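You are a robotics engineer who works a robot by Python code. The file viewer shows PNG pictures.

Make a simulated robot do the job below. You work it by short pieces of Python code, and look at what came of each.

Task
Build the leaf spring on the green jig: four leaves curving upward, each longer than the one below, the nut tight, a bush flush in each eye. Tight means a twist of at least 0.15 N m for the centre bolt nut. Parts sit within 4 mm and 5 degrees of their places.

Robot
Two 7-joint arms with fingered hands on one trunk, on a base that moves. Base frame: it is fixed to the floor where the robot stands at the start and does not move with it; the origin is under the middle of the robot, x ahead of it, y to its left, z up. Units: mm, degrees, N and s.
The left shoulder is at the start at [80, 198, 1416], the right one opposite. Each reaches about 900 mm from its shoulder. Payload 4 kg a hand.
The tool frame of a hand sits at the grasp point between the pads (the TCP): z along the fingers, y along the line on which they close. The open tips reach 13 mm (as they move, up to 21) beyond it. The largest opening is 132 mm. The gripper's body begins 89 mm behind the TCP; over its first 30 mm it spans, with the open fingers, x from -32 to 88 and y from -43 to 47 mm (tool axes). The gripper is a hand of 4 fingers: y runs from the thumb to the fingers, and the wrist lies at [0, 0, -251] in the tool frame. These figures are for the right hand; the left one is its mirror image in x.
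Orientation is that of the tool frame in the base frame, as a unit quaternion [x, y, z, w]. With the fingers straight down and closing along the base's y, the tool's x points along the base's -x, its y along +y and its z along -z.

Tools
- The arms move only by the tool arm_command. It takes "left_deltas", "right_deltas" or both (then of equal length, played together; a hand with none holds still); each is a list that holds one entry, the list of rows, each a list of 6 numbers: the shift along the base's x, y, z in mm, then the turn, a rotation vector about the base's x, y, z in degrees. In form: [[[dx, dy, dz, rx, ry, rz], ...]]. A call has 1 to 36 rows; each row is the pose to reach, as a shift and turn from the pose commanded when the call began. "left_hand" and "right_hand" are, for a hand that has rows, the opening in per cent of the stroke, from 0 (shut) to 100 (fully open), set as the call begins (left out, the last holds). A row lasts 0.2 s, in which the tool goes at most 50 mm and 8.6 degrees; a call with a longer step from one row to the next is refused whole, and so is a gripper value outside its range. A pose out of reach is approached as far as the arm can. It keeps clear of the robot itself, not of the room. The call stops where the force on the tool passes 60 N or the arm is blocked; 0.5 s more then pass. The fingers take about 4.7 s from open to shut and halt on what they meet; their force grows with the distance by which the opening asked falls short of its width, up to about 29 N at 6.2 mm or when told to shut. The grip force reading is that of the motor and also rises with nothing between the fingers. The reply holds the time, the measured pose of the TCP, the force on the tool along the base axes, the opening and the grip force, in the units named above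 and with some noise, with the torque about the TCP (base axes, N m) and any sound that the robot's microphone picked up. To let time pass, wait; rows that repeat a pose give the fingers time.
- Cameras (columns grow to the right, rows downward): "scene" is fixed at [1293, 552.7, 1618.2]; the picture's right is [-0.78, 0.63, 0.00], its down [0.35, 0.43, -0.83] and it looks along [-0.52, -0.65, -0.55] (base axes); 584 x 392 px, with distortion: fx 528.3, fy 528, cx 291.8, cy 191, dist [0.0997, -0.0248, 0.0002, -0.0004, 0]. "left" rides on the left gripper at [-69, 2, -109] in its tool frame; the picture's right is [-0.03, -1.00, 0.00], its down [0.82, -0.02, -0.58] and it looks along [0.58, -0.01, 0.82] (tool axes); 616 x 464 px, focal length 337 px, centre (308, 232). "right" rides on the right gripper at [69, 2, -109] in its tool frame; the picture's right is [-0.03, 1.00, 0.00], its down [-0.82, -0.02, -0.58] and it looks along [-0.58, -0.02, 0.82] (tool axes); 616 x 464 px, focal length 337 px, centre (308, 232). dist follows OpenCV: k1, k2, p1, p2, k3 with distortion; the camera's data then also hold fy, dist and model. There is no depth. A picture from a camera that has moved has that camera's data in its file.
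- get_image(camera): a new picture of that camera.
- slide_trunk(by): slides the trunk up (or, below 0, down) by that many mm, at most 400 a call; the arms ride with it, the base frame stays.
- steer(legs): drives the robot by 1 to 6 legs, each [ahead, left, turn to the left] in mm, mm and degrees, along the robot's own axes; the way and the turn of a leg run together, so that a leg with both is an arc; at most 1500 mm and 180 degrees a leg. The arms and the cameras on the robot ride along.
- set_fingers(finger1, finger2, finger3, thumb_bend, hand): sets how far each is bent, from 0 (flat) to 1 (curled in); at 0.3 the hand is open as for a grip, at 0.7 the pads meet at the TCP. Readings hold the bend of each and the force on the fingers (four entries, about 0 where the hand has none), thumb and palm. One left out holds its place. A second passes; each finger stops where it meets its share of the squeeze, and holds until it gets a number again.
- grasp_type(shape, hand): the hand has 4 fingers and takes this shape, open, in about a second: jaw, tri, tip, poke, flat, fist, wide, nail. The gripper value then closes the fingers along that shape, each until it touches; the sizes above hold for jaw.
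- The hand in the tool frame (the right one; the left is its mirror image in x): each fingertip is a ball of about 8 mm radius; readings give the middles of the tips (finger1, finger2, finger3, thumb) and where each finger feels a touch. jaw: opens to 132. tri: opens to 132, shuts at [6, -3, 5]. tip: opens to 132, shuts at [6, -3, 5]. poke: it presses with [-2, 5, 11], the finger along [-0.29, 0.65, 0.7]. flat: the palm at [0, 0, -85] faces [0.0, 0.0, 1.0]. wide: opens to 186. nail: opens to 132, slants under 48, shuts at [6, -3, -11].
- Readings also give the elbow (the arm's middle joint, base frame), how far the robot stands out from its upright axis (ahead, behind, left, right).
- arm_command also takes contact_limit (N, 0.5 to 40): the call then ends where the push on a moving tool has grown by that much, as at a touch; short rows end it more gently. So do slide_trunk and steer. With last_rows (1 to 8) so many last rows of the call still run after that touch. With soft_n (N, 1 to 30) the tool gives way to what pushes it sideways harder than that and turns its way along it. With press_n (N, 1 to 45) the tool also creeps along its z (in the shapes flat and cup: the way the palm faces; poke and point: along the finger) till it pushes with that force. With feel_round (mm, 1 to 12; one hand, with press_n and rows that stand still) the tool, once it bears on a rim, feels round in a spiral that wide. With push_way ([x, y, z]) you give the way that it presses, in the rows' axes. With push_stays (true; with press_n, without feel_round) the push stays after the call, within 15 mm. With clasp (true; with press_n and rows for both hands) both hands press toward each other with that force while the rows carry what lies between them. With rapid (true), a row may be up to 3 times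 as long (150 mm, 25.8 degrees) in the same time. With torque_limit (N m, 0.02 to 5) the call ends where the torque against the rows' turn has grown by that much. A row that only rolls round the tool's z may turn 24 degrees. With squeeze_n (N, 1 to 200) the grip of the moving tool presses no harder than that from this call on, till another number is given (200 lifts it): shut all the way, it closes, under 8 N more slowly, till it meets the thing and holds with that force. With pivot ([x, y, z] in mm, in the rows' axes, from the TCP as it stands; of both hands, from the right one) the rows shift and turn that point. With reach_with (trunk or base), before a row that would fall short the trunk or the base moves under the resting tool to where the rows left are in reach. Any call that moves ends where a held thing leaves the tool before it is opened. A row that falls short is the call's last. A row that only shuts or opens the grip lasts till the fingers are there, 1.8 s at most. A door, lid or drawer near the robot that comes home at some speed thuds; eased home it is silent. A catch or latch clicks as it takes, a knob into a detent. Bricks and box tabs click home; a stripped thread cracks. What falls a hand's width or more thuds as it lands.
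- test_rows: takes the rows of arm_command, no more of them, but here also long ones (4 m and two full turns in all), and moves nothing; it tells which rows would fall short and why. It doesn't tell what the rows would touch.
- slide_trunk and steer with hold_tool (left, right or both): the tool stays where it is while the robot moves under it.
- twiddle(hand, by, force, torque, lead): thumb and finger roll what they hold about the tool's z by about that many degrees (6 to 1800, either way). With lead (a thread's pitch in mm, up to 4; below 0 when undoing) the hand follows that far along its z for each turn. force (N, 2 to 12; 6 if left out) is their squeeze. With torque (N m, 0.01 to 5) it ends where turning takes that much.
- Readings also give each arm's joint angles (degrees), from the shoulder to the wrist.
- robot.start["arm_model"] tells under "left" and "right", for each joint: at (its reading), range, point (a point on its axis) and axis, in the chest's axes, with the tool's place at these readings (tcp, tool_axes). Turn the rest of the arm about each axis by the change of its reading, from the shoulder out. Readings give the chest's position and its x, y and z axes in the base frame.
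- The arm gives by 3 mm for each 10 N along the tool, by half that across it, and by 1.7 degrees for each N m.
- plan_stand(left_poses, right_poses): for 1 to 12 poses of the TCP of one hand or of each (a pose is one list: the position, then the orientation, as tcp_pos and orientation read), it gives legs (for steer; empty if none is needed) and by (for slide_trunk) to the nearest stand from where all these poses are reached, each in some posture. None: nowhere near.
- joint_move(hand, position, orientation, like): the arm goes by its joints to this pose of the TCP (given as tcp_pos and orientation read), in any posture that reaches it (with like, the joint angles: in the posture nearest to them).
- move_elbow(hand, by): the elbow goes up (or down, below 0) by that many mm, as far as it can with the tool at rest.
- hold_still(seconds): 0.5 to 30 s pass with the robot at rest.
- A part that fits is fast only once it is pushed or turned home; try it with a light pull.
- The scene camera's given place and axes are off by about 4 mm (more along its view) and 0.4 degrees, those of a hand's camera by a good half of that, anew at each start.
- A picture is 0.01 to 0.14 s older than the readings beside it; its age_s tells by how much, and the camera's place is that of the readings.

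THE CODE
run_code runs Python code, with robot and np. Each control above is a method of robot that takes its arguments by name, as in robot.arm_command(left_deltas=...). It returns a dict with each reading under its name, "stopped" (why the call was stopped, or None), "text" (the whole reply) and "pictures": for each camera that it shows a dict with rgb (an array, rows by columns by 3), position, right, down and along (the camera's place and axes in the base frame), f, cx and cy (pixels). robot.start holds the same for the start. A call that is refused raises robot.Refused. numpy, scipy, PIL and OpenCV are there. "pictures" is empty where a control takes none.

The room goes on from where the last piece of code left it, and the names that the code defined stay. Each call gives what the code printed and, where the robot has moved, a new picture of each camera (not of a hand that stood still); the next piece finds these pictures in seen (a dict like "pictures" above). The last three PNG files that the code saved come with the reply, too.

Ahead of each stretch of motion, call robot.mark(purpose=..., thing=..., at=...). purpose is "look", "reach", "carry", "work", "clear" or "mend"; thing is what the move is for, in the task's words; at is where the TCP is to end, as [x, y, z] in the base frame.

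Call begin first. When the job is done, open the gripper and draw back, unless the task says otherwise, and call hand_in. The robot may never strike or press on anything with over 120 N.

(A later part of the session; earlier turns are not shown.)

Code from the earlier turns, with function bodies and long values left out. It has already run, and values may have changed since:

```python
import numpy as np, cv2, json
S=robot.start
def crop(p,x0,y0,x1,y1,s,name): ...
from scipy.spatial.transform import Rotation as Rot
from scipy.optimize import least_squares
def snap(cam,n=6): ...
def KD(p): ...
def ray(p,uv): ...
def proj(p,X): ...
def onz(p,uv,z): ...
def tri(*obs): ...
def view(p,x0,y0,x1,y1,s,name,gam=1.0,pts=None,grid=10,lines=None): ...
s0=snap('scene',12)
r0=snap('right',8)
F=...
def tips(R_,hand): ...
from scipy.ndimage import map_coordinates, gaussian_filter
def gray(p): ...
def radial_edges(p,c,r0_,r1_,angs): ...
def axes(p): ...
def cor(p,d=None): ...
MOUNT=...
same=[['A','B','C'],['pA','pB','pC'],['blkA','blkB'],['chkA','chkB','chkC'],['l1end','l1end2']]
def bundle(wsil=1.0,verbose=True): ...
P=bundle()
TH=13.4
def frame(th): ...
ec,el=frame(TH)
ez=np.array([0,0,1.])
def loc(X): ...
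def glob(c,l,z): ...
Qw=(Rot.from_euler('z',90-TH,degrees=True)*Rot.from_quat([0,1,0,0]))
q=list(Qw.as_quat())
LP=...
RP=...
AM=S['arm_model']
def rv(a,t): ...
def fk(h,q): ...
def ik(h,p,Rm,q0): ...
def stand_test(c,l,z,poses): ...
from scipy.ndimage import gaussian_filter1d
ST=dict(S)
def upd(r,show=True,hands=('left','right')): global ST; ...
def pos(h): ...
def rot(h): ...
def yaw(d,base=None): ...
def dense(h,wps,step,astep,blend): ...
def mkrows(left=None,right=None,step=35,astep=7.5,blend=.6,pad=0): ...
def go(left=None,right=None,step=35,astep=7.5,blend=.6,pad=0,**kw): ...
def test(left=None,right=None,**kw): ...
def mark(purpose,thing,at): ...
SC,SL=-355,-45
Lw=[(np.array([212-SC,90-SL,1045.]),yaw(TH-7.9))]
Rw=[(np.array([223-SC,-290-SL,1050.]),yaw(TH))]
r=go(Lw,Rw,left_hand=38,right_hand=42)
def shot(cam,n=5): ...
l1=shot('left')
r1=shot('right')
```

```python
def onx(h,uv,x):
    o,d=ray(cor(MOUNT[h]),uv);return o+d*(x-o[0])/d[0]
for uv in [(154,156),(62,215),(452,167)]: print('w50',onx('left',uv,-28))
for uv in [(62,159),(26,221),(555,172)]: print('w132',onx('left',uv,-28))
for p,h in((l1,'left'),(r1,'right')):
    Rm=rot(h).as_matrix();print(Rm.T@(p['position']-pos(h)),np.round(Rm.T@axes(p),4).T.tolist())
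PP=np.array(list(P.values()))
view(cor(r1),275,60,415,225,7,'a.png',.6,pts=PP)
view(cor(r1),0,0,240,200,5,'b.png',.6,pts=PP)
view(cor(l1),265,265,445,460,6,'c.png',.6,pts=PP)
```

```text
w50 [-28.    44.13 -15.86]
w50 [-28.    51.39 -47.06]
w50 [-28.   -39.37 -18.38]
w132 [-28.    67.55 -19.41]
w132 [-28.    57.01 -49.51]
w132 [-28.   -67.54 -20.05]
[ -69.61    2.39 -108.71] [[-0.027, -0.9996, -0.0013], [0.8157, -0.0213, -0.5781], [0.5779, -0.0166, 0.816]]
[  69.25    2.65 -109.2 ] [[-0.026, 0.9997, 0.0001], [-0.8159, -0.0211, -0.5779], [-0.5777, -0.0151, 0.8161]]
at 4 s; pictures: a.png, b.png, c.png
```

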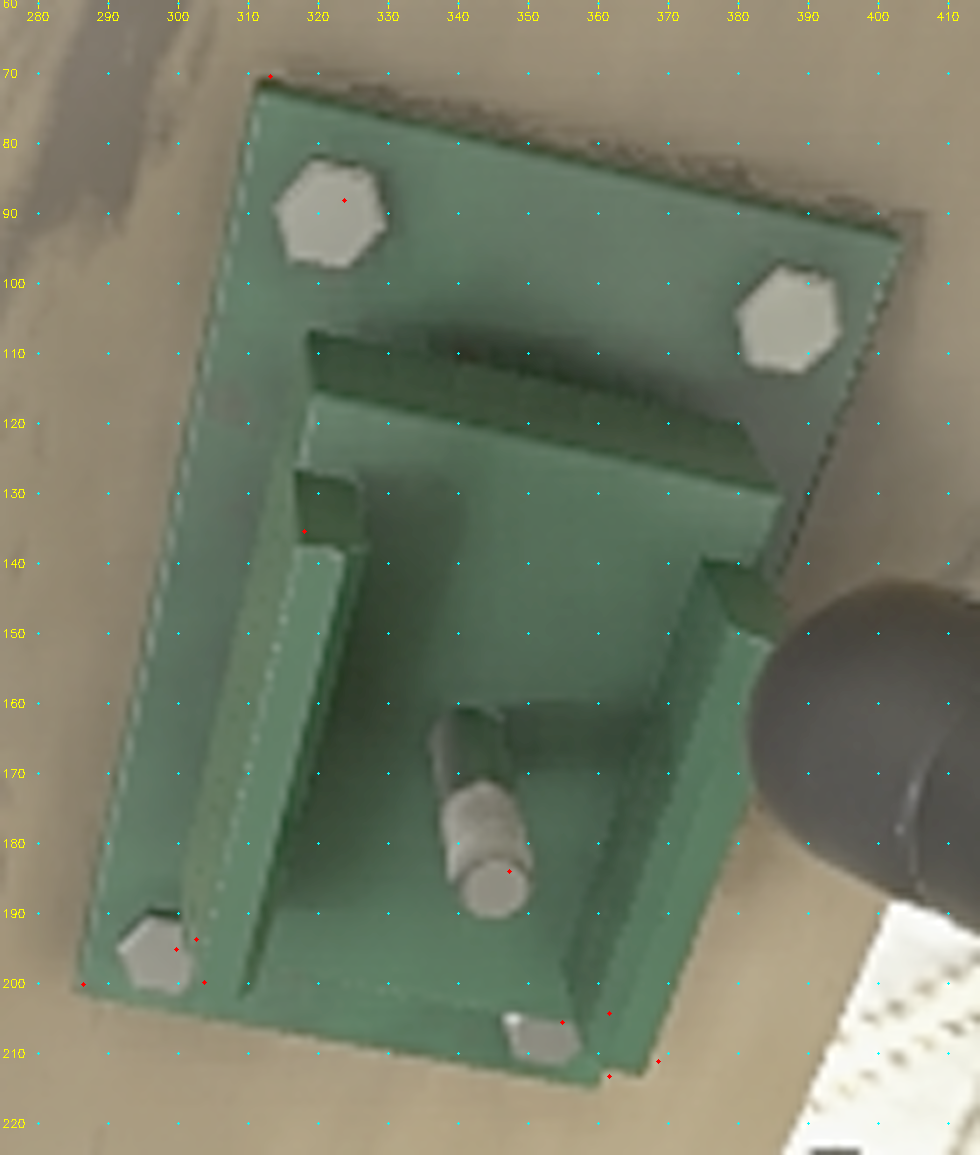

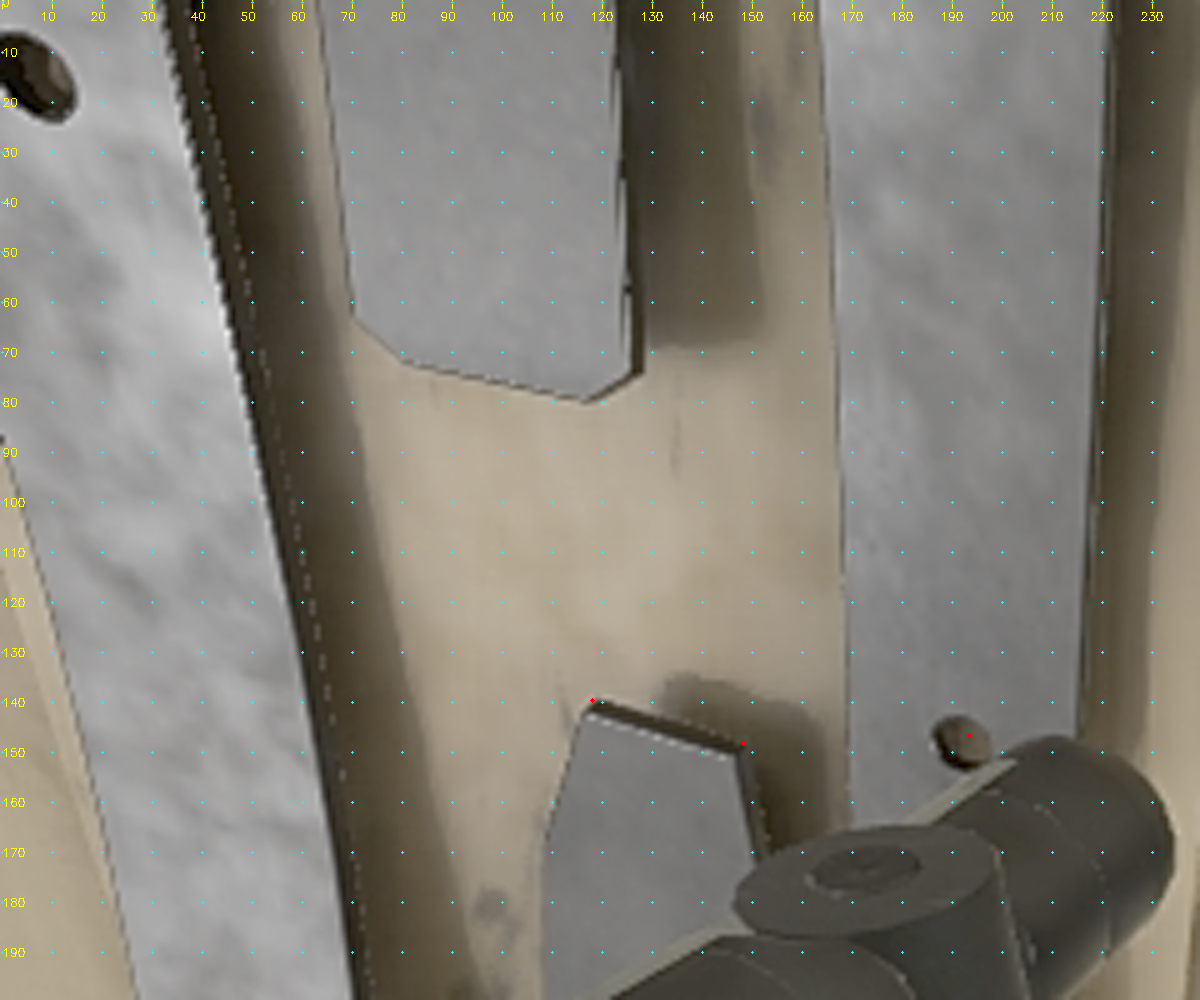

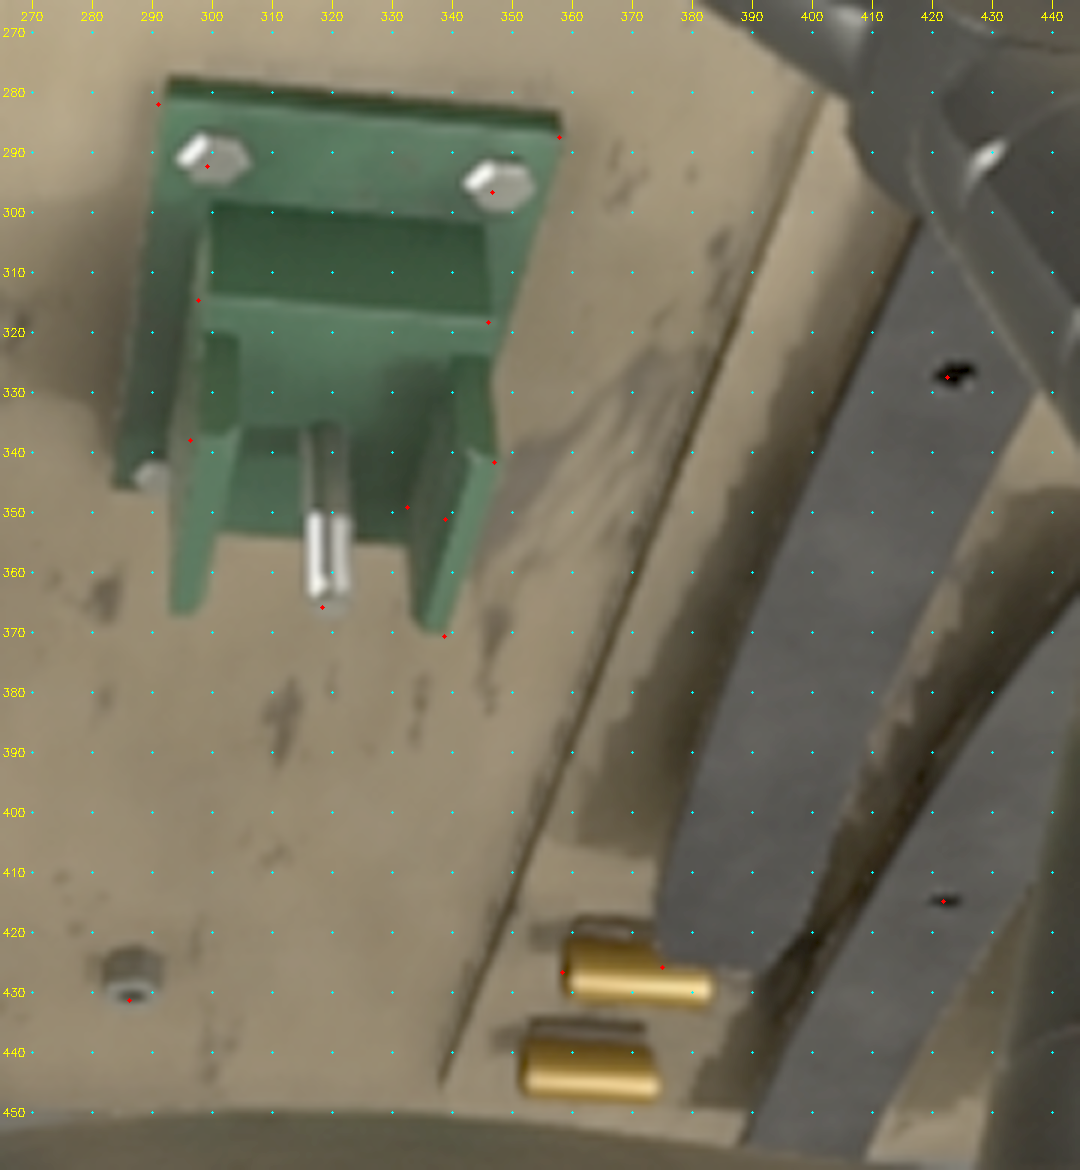

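```python
F['C'].append((r1,(321.8,90.3)));F['D']=[(r1,(387.2,105.4)),(r0,(424.8,293.5))];same[0].append('D')
F['A']+=[(r1,(297.2,195.7)),(l1,(348,296.4))];F['B'].append((l1,(300.3,292)))
F['pC'].append((r1,(311.5,73)));F['pA']+=[(r1,(285,201.3)),(l1,(358.5,286.7))];F['pB']+=[(r1,(360,215)),(l1,(292,281.2))]
F['bolt']+=[(r1,(345.3,186.5)),(l1,(319.3,365.3))]
F['chkC'].append((r1,(316.3,137.2)));F['chkB']+=[(r1,(366.7,213.2)),(l1,(297.3,336.7))];F['chkA'].append((l1,(347.7,340.7)))
F['blkA'].append((l1,(347,317.7)));F['blkB'].append((l1,(299,313.7)))
F['h3']+=[(r1,(192,148.2)),(l1,(423.8,327.3))];F['h2'].append((l1,(422.2,414.8)))
F['nut'].append((l1,(286.7,430.3)));F['b1near'].append((l1,(359,426)))
F['l1end'].append((r1,(146.3,150.3)));F['l1end2'].append((r1,(116.3,141.7)))
F['h4']=[(s0,(225.4,234.8)),(r1,(6.5,15))]
P=bundle(verbose=False)
for k in P: print(k,loc(P[k]))
mark('reach','shortest leaf',glob(212,90,930))
r=upd(robot.steer(legs=[[204,-117.5,-TH]]));print(r['robot x, y, heading'],loc(r['chest position']))
```

```text
{'scene': array([-6.29,  1.58,  2.41, -0.21, -0.4 , -0.05]), 'left': array([ 0.16,  0.36,  3.67,  0.04,  0.05, -0.08]), 'right': array([-0.97,  0.01, -4.28, -0.06,  0.27,  0.19])} 7.971762841325561 21.558278123811718
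[[3.35 2.51 3.61 0.12 0.15 0.15]
 [0.55 0.53 0.83 0.11 0.12 0.12]
 [0.59 0.56 0.81 0.13 0.14 0.12]]
A [ 32.74  58.03 832.97]
B [-31.6   58.51 832.99]
C [ 32.25 -56.31 832.88]
pA [ 45.48  71.   827.27]
pB [-43.96  70.67 827.4 ]
pC [ 44.6  -67.87 827.35]
blkA [ 32.09  42.75 857.09]
blkB [-31.14  42.54 857.09]
chkA [ 32.34  33.1  885.96]
chkB [-31.4   33.11 885.96]
chkC [ 33.04 -30.1  885.97]
bolt [  0.45   1.72 902.03]
nut [ -15.56 -335.45  829.43]
h2 [ 222.57 -216.53  842.19]
h3 [146.56  20.82 843.29]
b1near [ 119.36 -281.75  837.93]
l3end [ 133.   -220.56  864.21]
l1end [189.89  31.13 845.07]
l1end2 [217.8   28.09 845.05]
D [-31.82 -55.84 832.86]
h4 [292.94 -61.78 842.29]
t 6.6 stopped None {}
  left [ 204.74   92.05 1045.2 ] rot [ 0.07  0.09 -7.79] F [0.13 0.34 0.4 ] T [ 0.01 -0.01  0.01] w 50.2 g 0.0 [0.1, 0.1, 0.0, 0.0, 0.0, 0.0]
  right [ 217.02 -289.18 1050.3 ] rot [0.07 0.09 0.16] F [-0.31  0.44  0.1 ] T [-0.01 -0.    0.  ] w 55.2 g 0.0 [0.0, 0.0, 0.0, 0.0, 0.0, 0.0]
[180.9, -138.2, -13.3] [-355.9   -46.13 1417.8 ]
at 7 s; pictures: scene, right, left
```

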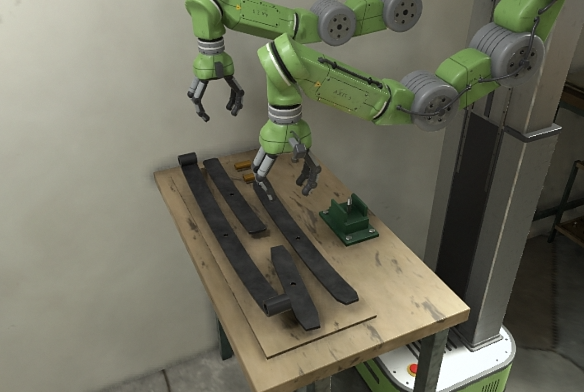

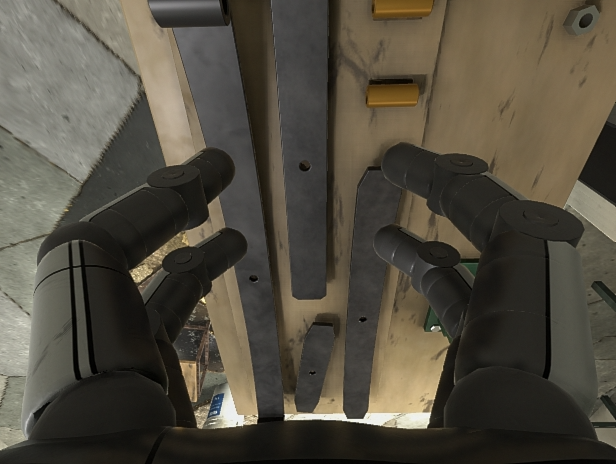

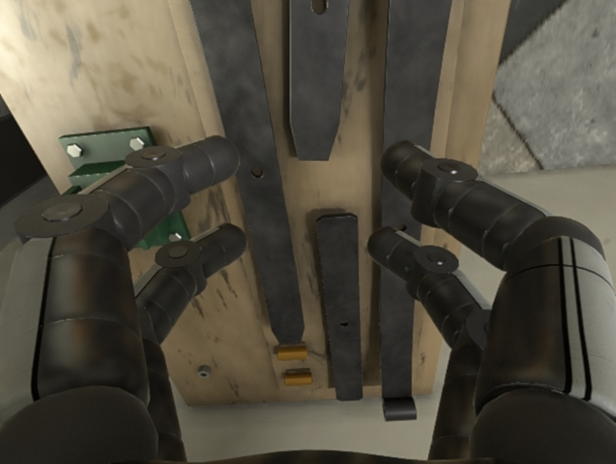

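```python
s2=shot('scene',8);l2=shot('left');r2=shot('right')
r=upd(robot.slide_trunk(by=-115));print(r['left_joint angles'],r['right_joint angles'],r['chest position'])
s3=shot('scene',8);l3=shot('left');r3=shot('right')
PP=np.array(list(P.values())+[glob(220.4,151.5,842.8)])
view(cor(l2),180,0,460,430,3,'a.png',.6,pts=PP,grid=20)
view(cor(r2),130,0,616,430,3,'b.png',.6,pts=PP,grid=20)
view(cor(l3),120,0,560,430,3,'c.png',.6,pts=PP,grid=20)
```

```text
t 8.6 stopped None {}
  left [204.78  93.61 931.5 ] rot [ 0.09 -0.07 -7.79] F [-0.61 -0.04 -0.4 ] T [-0.02  0.05 -0.02] w 50.2 g 0.0 [0.0, 0.1, 0.0, 0.0, 0.1, 0.0]
  right [ 216.41 -287.89  936.6 ] rot [ 0.09 -0.07  0.16] F [-0.77  0.64  0.  ] T [-0.01 -0.    0.03] w 55.2 g 0.0 [0.0, 0.0, 0.0, 0.0, 0.0, 0.0]
[-7.0, 16.3, 35.8, 66.3, 104.4, 165.4, -76.6] [5.4, 8.7, 62.9, 38.1, 125.3, 141.1, -60.1] [184.9, -140.6, 1306.2]
at 9 s; pictures: scene, right, left, a.png, b.png, c.png
```

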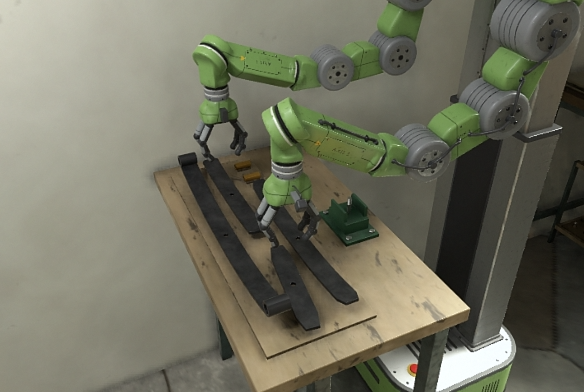

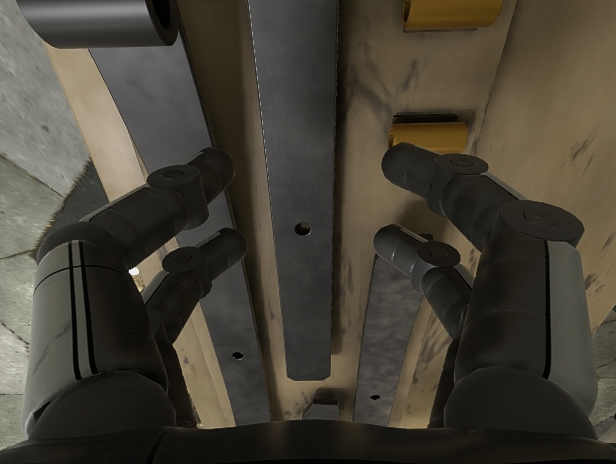

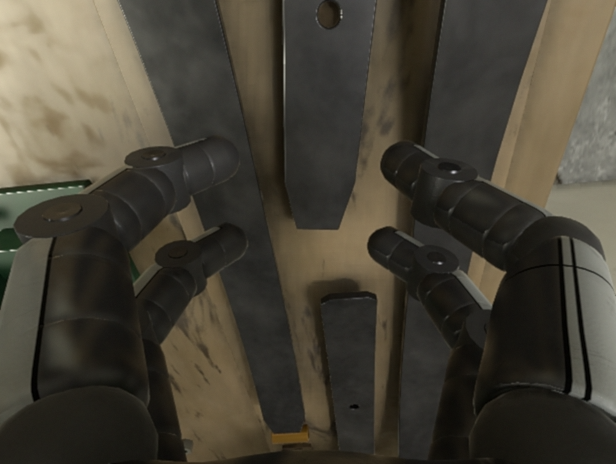

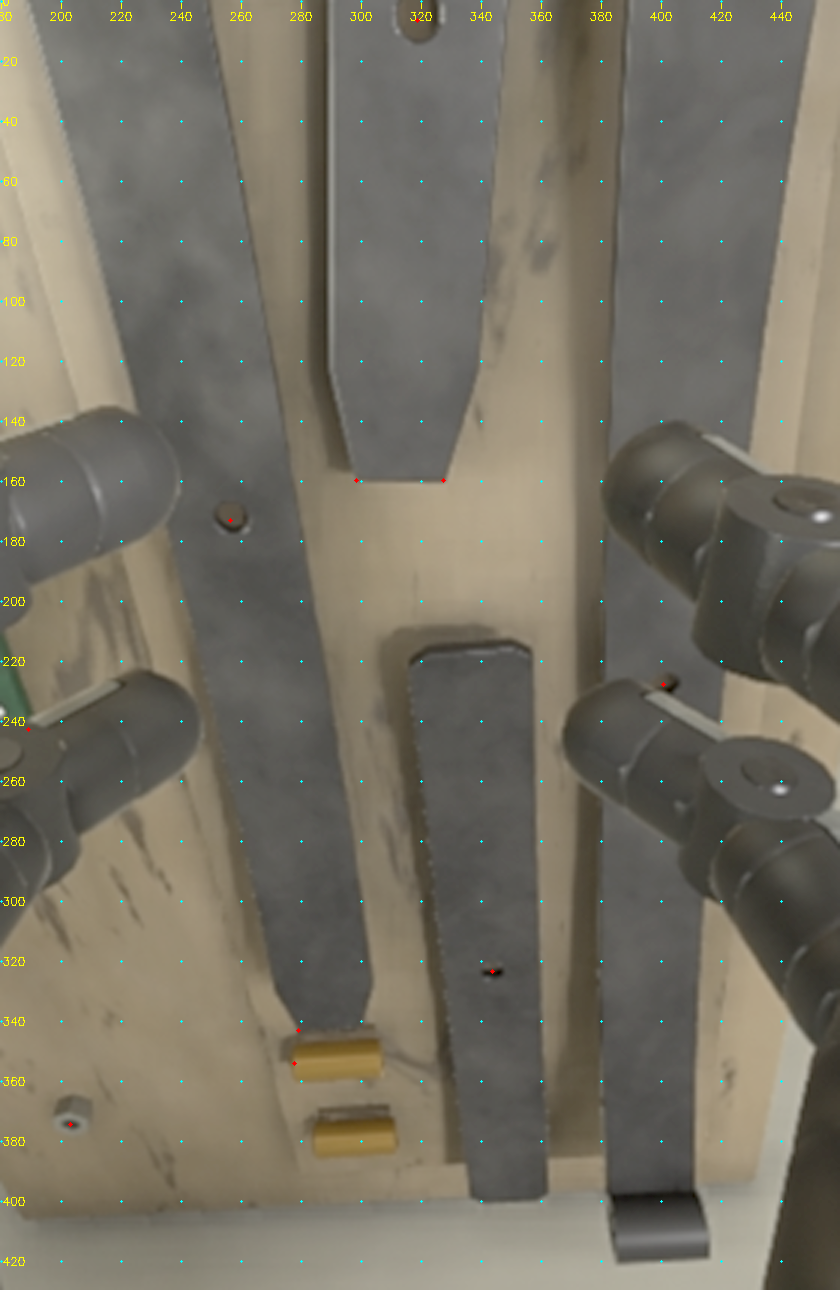

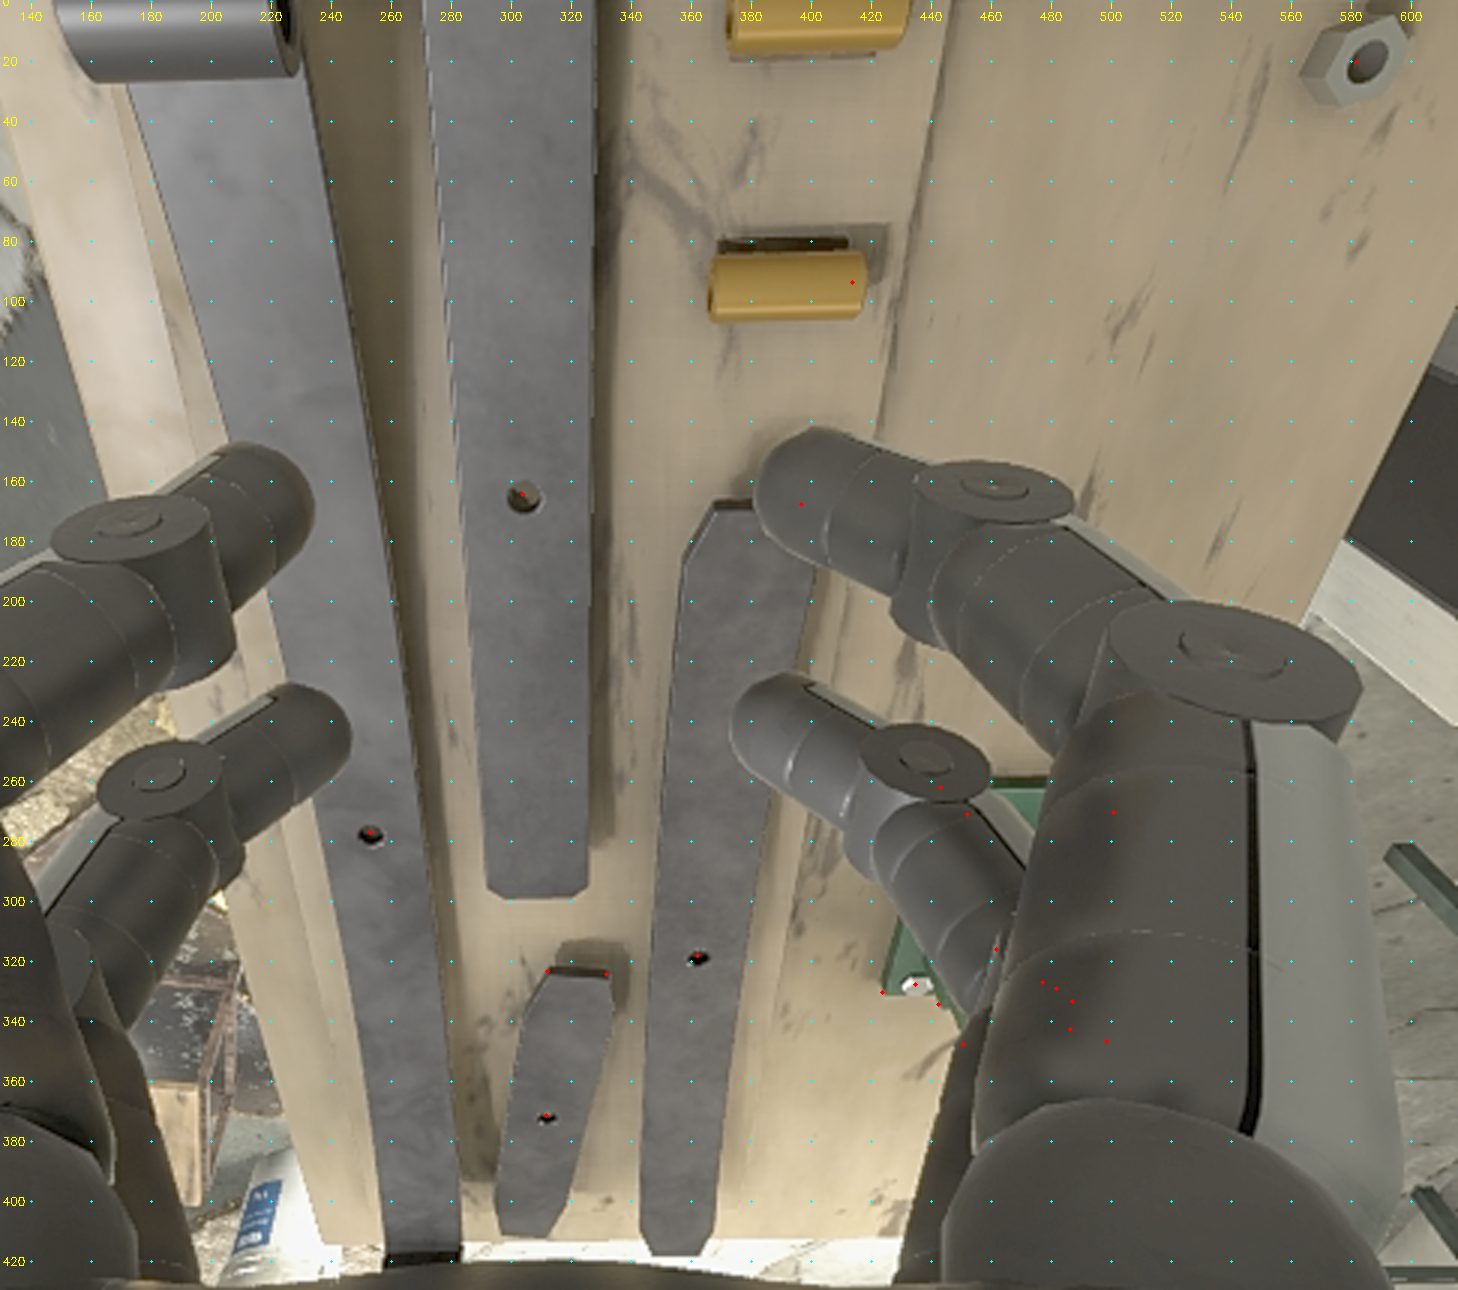

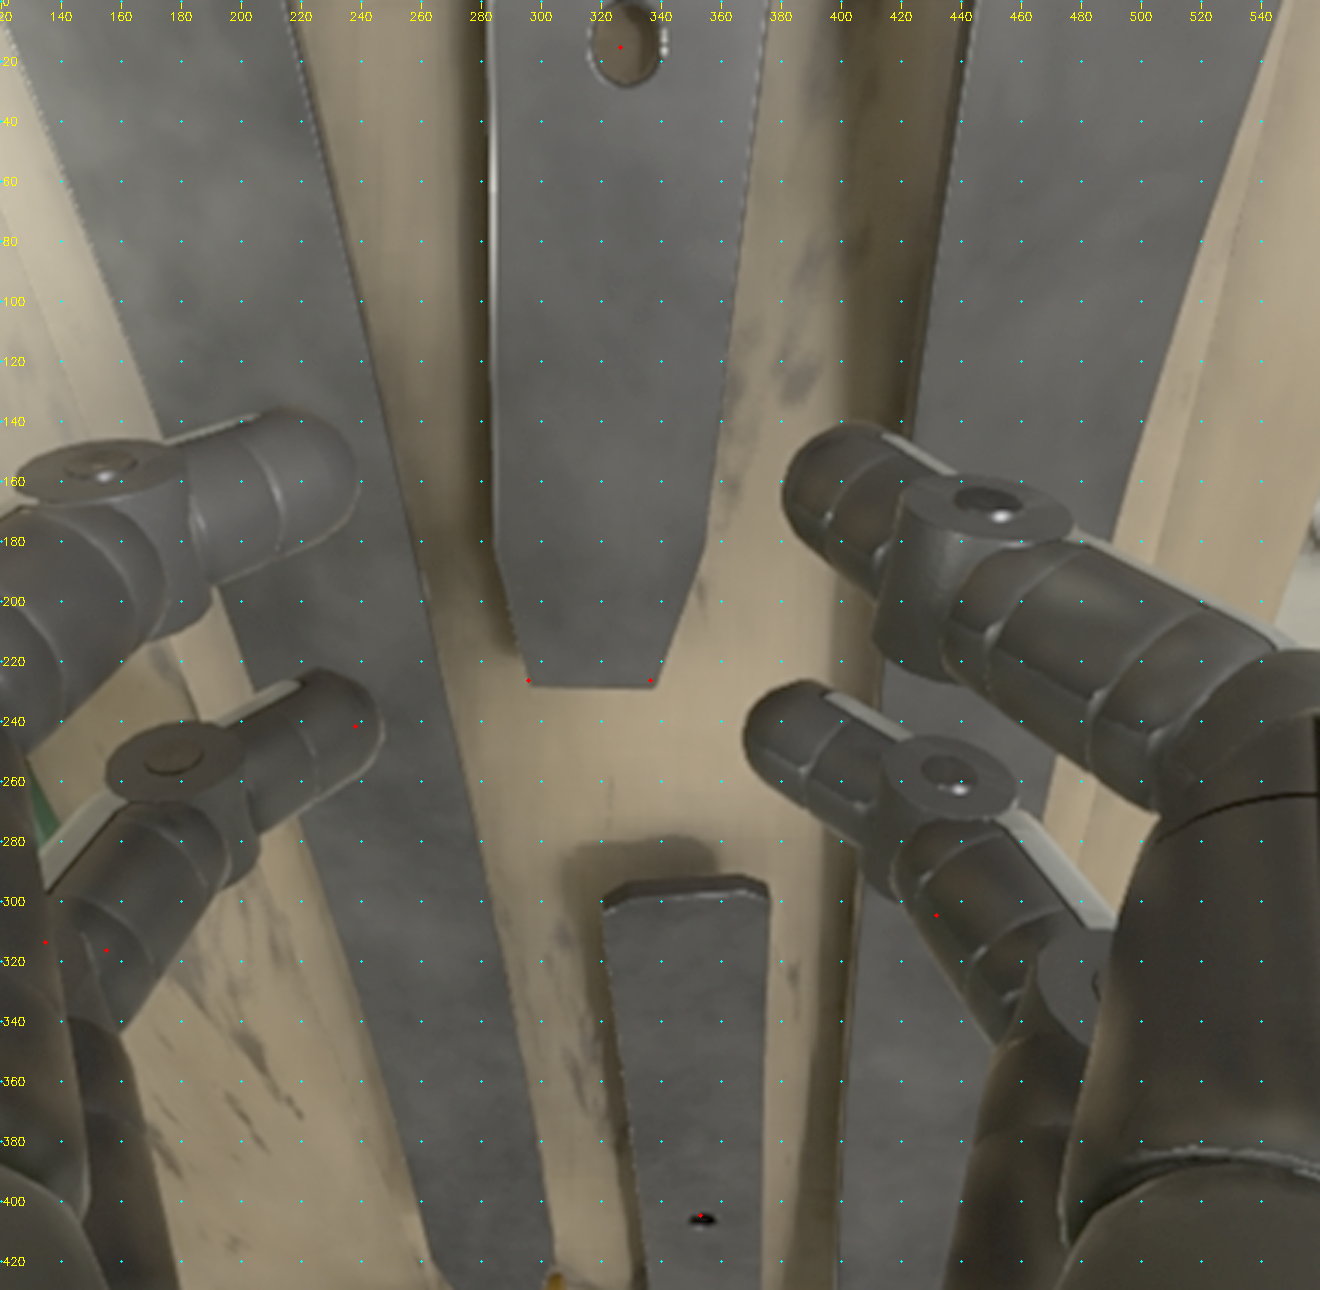

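```python
F['h1']=[(s0,(292.8,283.7)),(r2,(311.8,372.3)),(l3,(328.5,13.7))]
F['h2']+=[(l2,(343.7,323.7)),(r2,(304.5,165.7)),(l3,(353.7,406.3)),(r3,(302.7,228.7))]
F['h3']+=[(l2,(256.7,172.3)),(r2,(362.2,319.2)),(r3,(375.2,397.3))]
F['h4']+=[(r2,(253.2,278.2)),(r3,(237.6,355.3))]
F['nut']+=[(r2,(585.7,20.2)),(l2,(203.3,374.3))]
F['l1end']+=[(l2,(298.3,159.7)),(l3,(296,228.3))];F['l1end2']+=[(l2,(328.3,160.3)),(l3,(338,229))]
P=bundle(verbose=False)
for k in P: print(k,loc(P[k]),[np.round(proj(cor(p),P[k])-uv,1).tolist() for p,uv in F[k] if p is l3 or p is r3])
def hedge(p,v,u0,u1,sign):
    im=p['rgb'].astype(float);g=(im[...,0]-im[...,2])/(im.sum(2)+10);g=gaussian_filter(g,(2,.7))
    us=np.arange(u0,u1,.1);pr=map_coordinates(g,[np.full(len(us),v),us],order=3);return us[np.argmax(sign*np.gradient(pr))]
p=cor(l3)
for v in (20,60,100,140,175):
    e=[hedge(p,v,205+v*.21,228+v*.21,1),hedge(p,v,275,292,-1),hedge(p,v,345,385,1),hedge(p,v,415,450,-1)]
    print(v,np.round(e,1),[loc(onz(p,(u,v),843))[:2].round(1).tolist() for u in e])
print(robot.test_rows(**mkrows(left=[glob(212,90,848)]))['text'])
```

```text
{'scene': array([-5.36,  2.22,  4.16, -0.14, -0.44,  0.09]), 'left': array([ 0.08, -0.03,  3.51, -0.06,  0.05, -0.04]), 'right': array([-0.53, -0.3 , -4.23, -0.15,  0.13,  0.11])} 8.024706229080646 29.95173874471008
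[[2.9  2.37 2.54 0.11 0.13 0.12]
 [0.51 0.51 0.78 0.1  0.11 0.1 ]
 [0.52 0.52 0.77 0.11 0.11 0.09]]
A [ 32.99  57.96 833.78] []
B [-31.27  58.4  833.78] []
C [ 32.54 -56.22 833.7 ] []
pA [ 45.74  70.93 828.19] []
pB [-43.53  70.61 828.29] []
pC [ 44.87 -67.73 828.27] []
blkA [ 32.32  42.67 857.85] []
blkB [-30.84  42.47 857.83] []
chkA [ 32.58  33.06 886.66] []
chkB [-31.07  33.04 886.64] []
chkC [ 33.28 -30.04 886.67] []
bolt [  0.71   1.68 902.68] []
nut [ -15.95 -335.29  831.31] []
h2 [ 222.19 -215.89  844.37] [[-0.6, -0.6], [-0.7, -0.5]]
h3 [146.71  21.1  844.56] [[-0.7, -0.7]]
b1near [ 119.29 -281.47  839.66] []
l3end [ 132.84 -220.35  865.83] []
l1end [189.7   30.99 846.64] [[-0.5, -0.7]]
l1end2 [218.07  27.66 846.68] [[-1.1, -1.0]]
D [-31.29 -55.75 833.63] []
h4 [292.61 -61.58 844.13] [[-0.5, -0.5]]
h1 [220.98 152.5  844.4 ] [[-0.8, -0.7]]
20 [219.8 281.4 373.4 441.3] [[168.2, 155.2], [198.3, 152.0], [243.1, 147.2], [276.2, 143.6]]
60 [229.4 282.2 368.5 435.3] [[168.7, 137.4], [196.0, 134.5], [240.6, 129.7], [275.2, 126.0]]
100 [238.7 282.5 363.4 429.3] [[169.0, 117.3], [193.1, 114.7], [237.8, 109.9], [274.1, 106.0]]
140 [247.6 282.8 359.  424.3] [[169.1, 94.3], [189.9, 92.1], [234.9, 87.3], [273.4, 83.1]]
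175 [255.5 283.6 354.2 422.6] [[169.3, 71.4], [187.0, 69.5], [231.4, 64.7], [274.5, 60.1]]
every row is in reach
left fingertips at the last pose, as now bent (base frame): [[748.0, -112.0, 842.0], [735.0, -145.0, 842.0], [796.0, -169.0, 842.0], [809.0, -136.0, 842.0]]
at 9 s; pictures: scene
```

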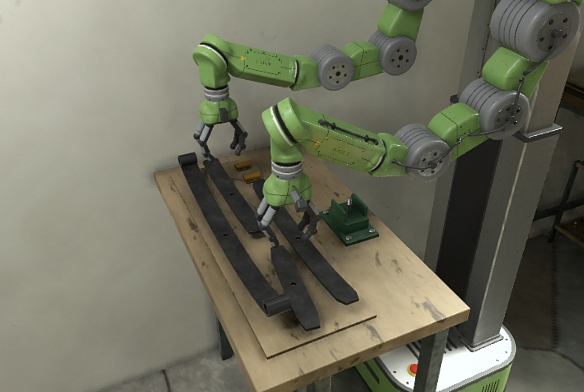

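```python
mark('reach','shortest leaf',glob(214.6,90.5,845.7))
r=go(left=[(glob(214.6,90.5,861),yaw(-7.9))],step=25)
l4=shot('left');p=cor(l4)
print(loc(tips(ST,'left')))
for v in (20,60,100,200,240):
    pr=[proj(p,glob(169,l_,844.3)) for l_ in range(170,40,-5)];u3=np.interp(v,[a[1] for a in pr],[a[0] for a in pr])
    print(v,u3)
def leafline(c,l,yw,z,off,s0_,s1_):
    t=np.radians(yw);return np.array([glob(c+s*np.sin(t)+off*np.cos(t),l+s*np.cos(t)-off*np.sin(t),z+max(0,abs(s)-60)**2/1500) for s in np.linspace(s0_,s1_,20)])
T=tips(ST,'left');T[:,2]=844.3
circ=lambda C,r_,a=ec,b=el:np.array([C+r_*(np.cos(t)*a+np.sin(t)*b) for t in np.linspace(0,2*np.pi,33)])
view(p,140,0,480,340,4,'a.png',.6,grid=20,lines=[leafline(220.9,152,7.9,844.3,o,-90,20) for o in(-22.5,22.5)]+[leafline(146.7,21,0,844.3,22.5,0,140)]+[circ(t,8) for t in T]+[circ(glob(220.9,152,844.3),5.7)])
```

```text
t 9.9 stopped None {"left joints allow a turn about the tool's z of": [120.0, -230.0]}
  left [214.71  90.32 860.7 ] rot [-0.02  0.16 -7.79] F [-0.34 -0.29 -0.4 ] T [-0.01 -0.01  0.03] w 50.2 g 0.1 [0.1, 0.0, 0.0, 0.0, 0.0, 0.1]
[[184.26 112.75 855.48]
 [179.48  77.07 856.2 ]
 [244.96  68.01 855.82]
 [249.35 103.85 855.1 ]]
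20 139.0980771649834
60 152.57050871795738
100 166.04294027093138
200 199.7240191533663
240 213.19645070634013
at 10 s; pictures: scene, left, a.png
```

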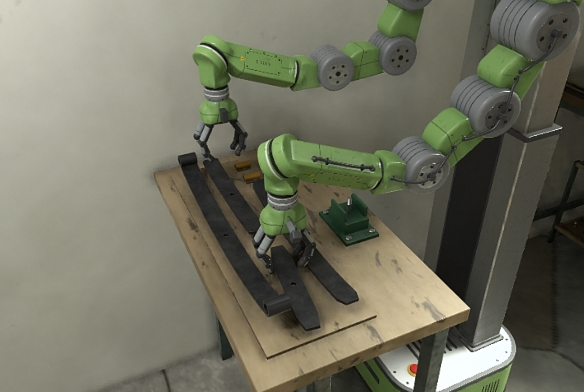

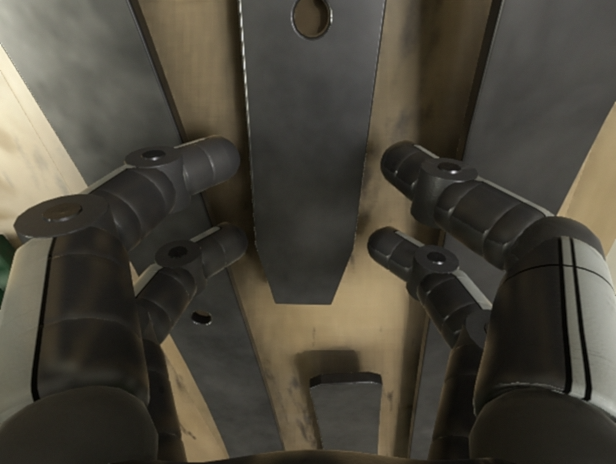

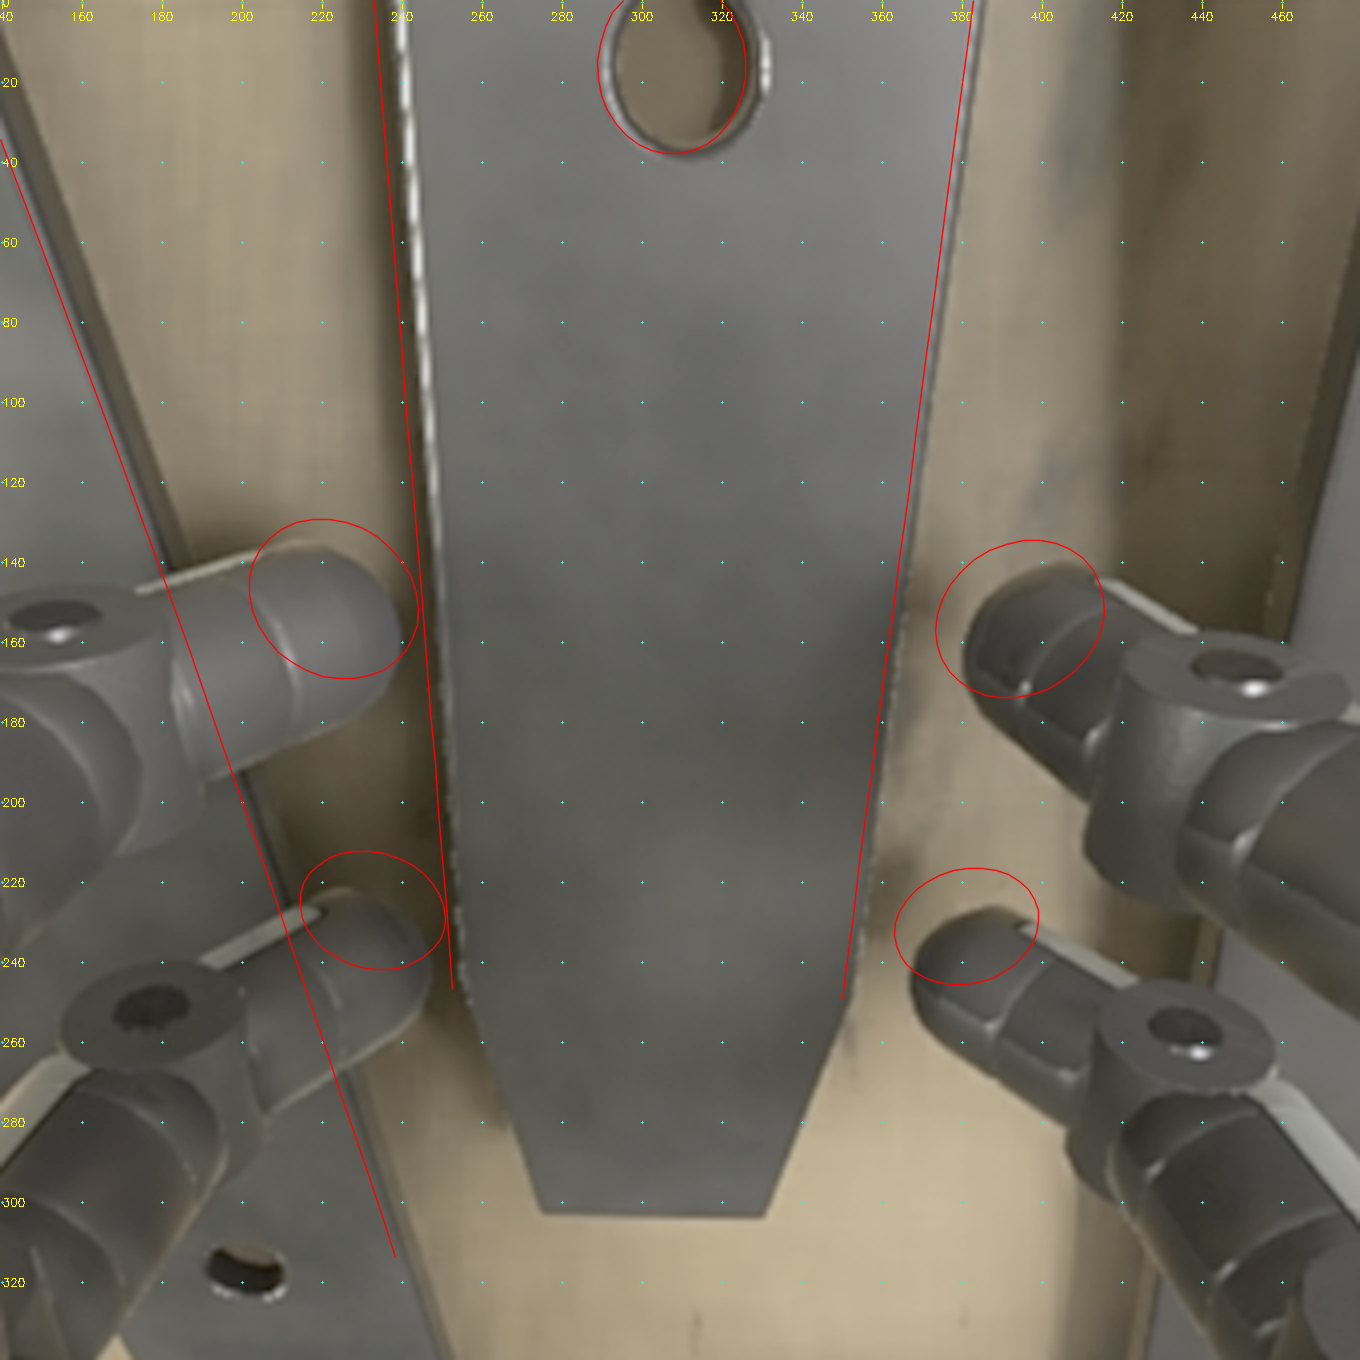

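```python
def hold(n,hands): return {h+'_deltas':[[[0]*6]*n] for h in hands}
r=go(left=[glob(215.5,90.3,855),glob(215.5,90.3,845.7)],step=6,contact_limit=8)
if r['stopped'] is None and abs(r['left_ft_force'][2])<4:
    r=upd(robot.arm_command(**hold(2,['left']),left_hand=0),hands=['left']);print(r['text'])
```

```text
t 11.4 stopped None {'left_touch': [None, [19.6, 41.1, 3.2], None, None], "left joints allow a turn about the tool's z of": [120.0, -220.0]}
  left [215.65  91.98 847.5 ] rot [-0.18  0.14 -7.79] F [ 1.55 -0.45  3.9 ] T [-0.02  0.17  0.01] w 50.1 g 0.1 [0.0, 4.5, 0.0, 0.1, 0.0, 0.1]
t 12.8 stopped None {'left_mean force': [1.07, -0.44, 2.11], 'left_touch': [[-17.3, 23.4, 4.2], [17.8, 23.9, 4.4], [17.7, -21.9, 3.3], [-17.1, -20.3, 5.1]], 'right_mean force': [-0.16, -0.13, -0.12], "left joints allow a turn about the tool's z of": [120.0, -220.0]}
  left [215.28  90.97 844.6 ] rot [-0.16 -0.02 -7.79] F [ 0.91 -1.22  0.2 ] T [-0.04  0.02 -0.06] w 39.4 g 29.0 [26.2, 26.1, 24.8, 0.0, 27.8, 0.0]
time: 12.8
left_tcp_pos: [775.5, -140.4, 844.6]
left_orientation: [-0.565, 0.825, -0.001, -0.001]
left_ft_force: [0.6, -1.4, 0.2]
left_mean force: [1.07, -0.44, 2.11]
left_wrist_torque: [-0.03, 0.03, -0.06]
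left_width: 39.4
left_finger_force: 29.0
left_shape: jaw
left_bend: [0.58, 0.58, 0.59, 0.59]
left_finger forces: [26.2, 26.1, 24.8, 0.0, 27.8, 0.0]
left_fingertips: [[-18.9, 28.8, 4.1], [18.6, 27.8, 3.6], [18.3, -25.4, 3.5], [-17.5, -24.9, 5.1]]
left_touch: [[-17.3, 23.4, 4.2], [17.8, 23.9, 4.4], [17.7, -21.9, 3.3], [-17.1, -20.3, 5.1]]
left_joint angles: [-7.1, 25.0, 10.2, 73.0, 127.3, 138.4, -53.6]
left_elbow: [488.0, -31.3, 1037.5]
right_tcp_pos: [689.4, -509.3, 937.1]
right_orientation: [-0.621, 0.784, 0.001, 0.0]
right_ft_force: [0.6, 0.2, -0.4]
right_mean force: [-0.16, -0.13, -0.12]
right_wrist_torque: [-0.04, 0.02, 0.0]
right_width: 55.2
right_finger_force: 0.1
right_shape: jaw
right_bend: [0.53, 0.53, 0.53, 0.53]
right_finger forces: [0.0, 0.0, 0.0, 0.0, 0.0, 0.1]
right_fingertips: [[17.5, 34.6, 5.1], [-18.0, 34.6, 4.7], [-18.0, -36.3, 4.9], [18.7, -35.0, 4.5]]
right_joint angles: [5.4, 8.7, 62.9, 38.1, 125.3, 141.0, -60.0]
right_elbow: [399.5, -411.4, 1120.3]
left joints allow a turn about the tool's z of: [120.0, -220.0]
trunk travel left (down, up): [-715.0, 125.0]
robot x, y, heading: [180.8, -138.1, -13.3]
stands out: [647.0, 275.0, 275.0, 339.0]
chest position: [185.3, -140.9, 1306.1]
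chest axes: [[0.9736, -0.2281, -0.0032], [0.2281, 0.9736, 0.0004], [0.003, -0.0012, 1.0]]
at 13 s; pictures: scene, left
```

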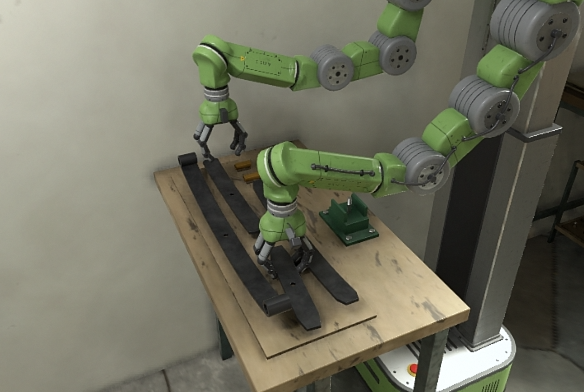

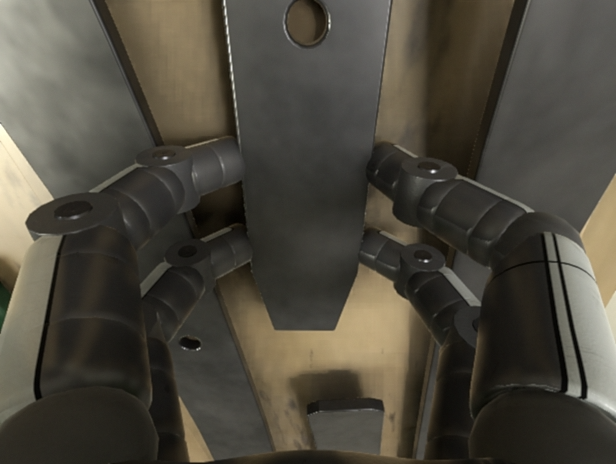

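```python
l5=shot('left')
mark('carry','shortest leaf',glob(1.7,-60,870))
W=[(glob(215,91,868),rot('left')),(glob(208,88,915),yaw(-7.5)),(glob(120,25,932),yaw(-3)),(glob(1.7,-60,925),yaw(0))]
test(left=W)
r=go(left=W[:1],step=10)
if r['stopped'] is None and min(np.array(r['left_finger forces'])[[0,1,2,4]])>15 and r['left_ft_force'][2]<-1:
    l6=shot('left')
    print(np.abs(gray(l6)[0:330,270:340]-gray(l5)[0:330,270:340]).mean())
```

```text
every row is in reach
left fingertips at the last pose, as now bent (base frame): [[509.0, -214.0, 922.0], [501.0, -249.0, 922.0], [554.0, -262.0, 922.0], [561.0, -227.0, 921.0]]
t 14.2 stopped None {'left_touch': [[-18.5, 23.8, 5.5], [18.2, 22.8, 3.5], [17.7, -22.2, 4.2], [-17.0, -20.6, 5.2]], "left joints allow a turn about the tool's z of": [120.0, -230.0]}
  left [214.75  91.05 868.9 ] rot [-0.59  0.18 -7.79] F [-0.25 -0.26 -4.9 ] T [-0.37  0.04  0.03] w 39.0 g 28.9 [25.5, 26.2, 25.7, 0.0, 26.0, 0.0]
3.8585281385281385
at 14 s; pictures: scene, left
```

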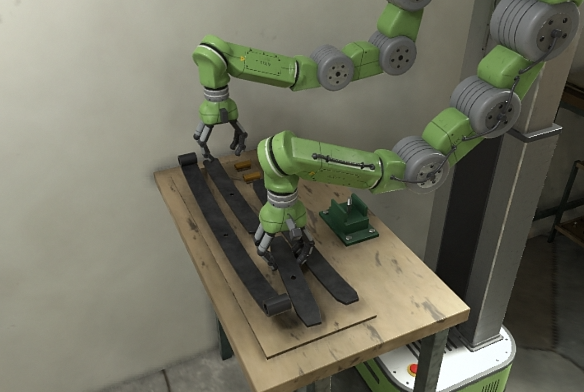

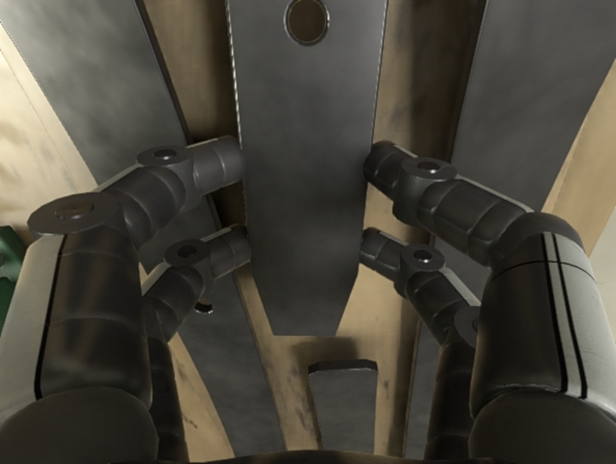

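```python
def tilt(a,b=0,c=0,base=None): return Rot.from_rotvec(a*ec+b*el+c*ez,degrees=True)*(Qw if base is None else base)
W=[(glob(208,88,915),tilt(2,0,-7.5)),(glob(120,25,934),tilt(3.5,0,-3)),(glob(1.7,-60,925),tilt(3.5))]
r=go(left=W,step=26)
l7=shot('left');s7=shot('scene')
view(cor(l7),160,0,460,350,4,'a.png',.6,grid=20,pts=[P['bolt'],P['chkA'],P['chkB'],P['chkC'],P['C'],P['D'],P['pC']])
view(cor(s7),300,150,420,270,9,'b.png',.6,pts=[P['bolt']])
```

```text
t 18.1 stopped None {'left_touch': [[-18.5, 23.9, 5.4], [17.4, 23.1, 3.0], [18.0, -22.2, 4.2], [-17.8, -21.3, 5.6]], "left joints allow a turn about the tool's z of": [150.0, -210.0]}
  left [  2.15 -59.52 923.5 ] rot [ 3.99  0.06 -0.5 ] F [ 0.16 -1.09 -5.1 ] T [-0.35 -0.04  0.03] w 39.0 g 28.6 [25.9, 26.0, 25.4, 0.1, 26.3, 0.1]
at 18 s; pictures: scene, left, a.png, b.png
```

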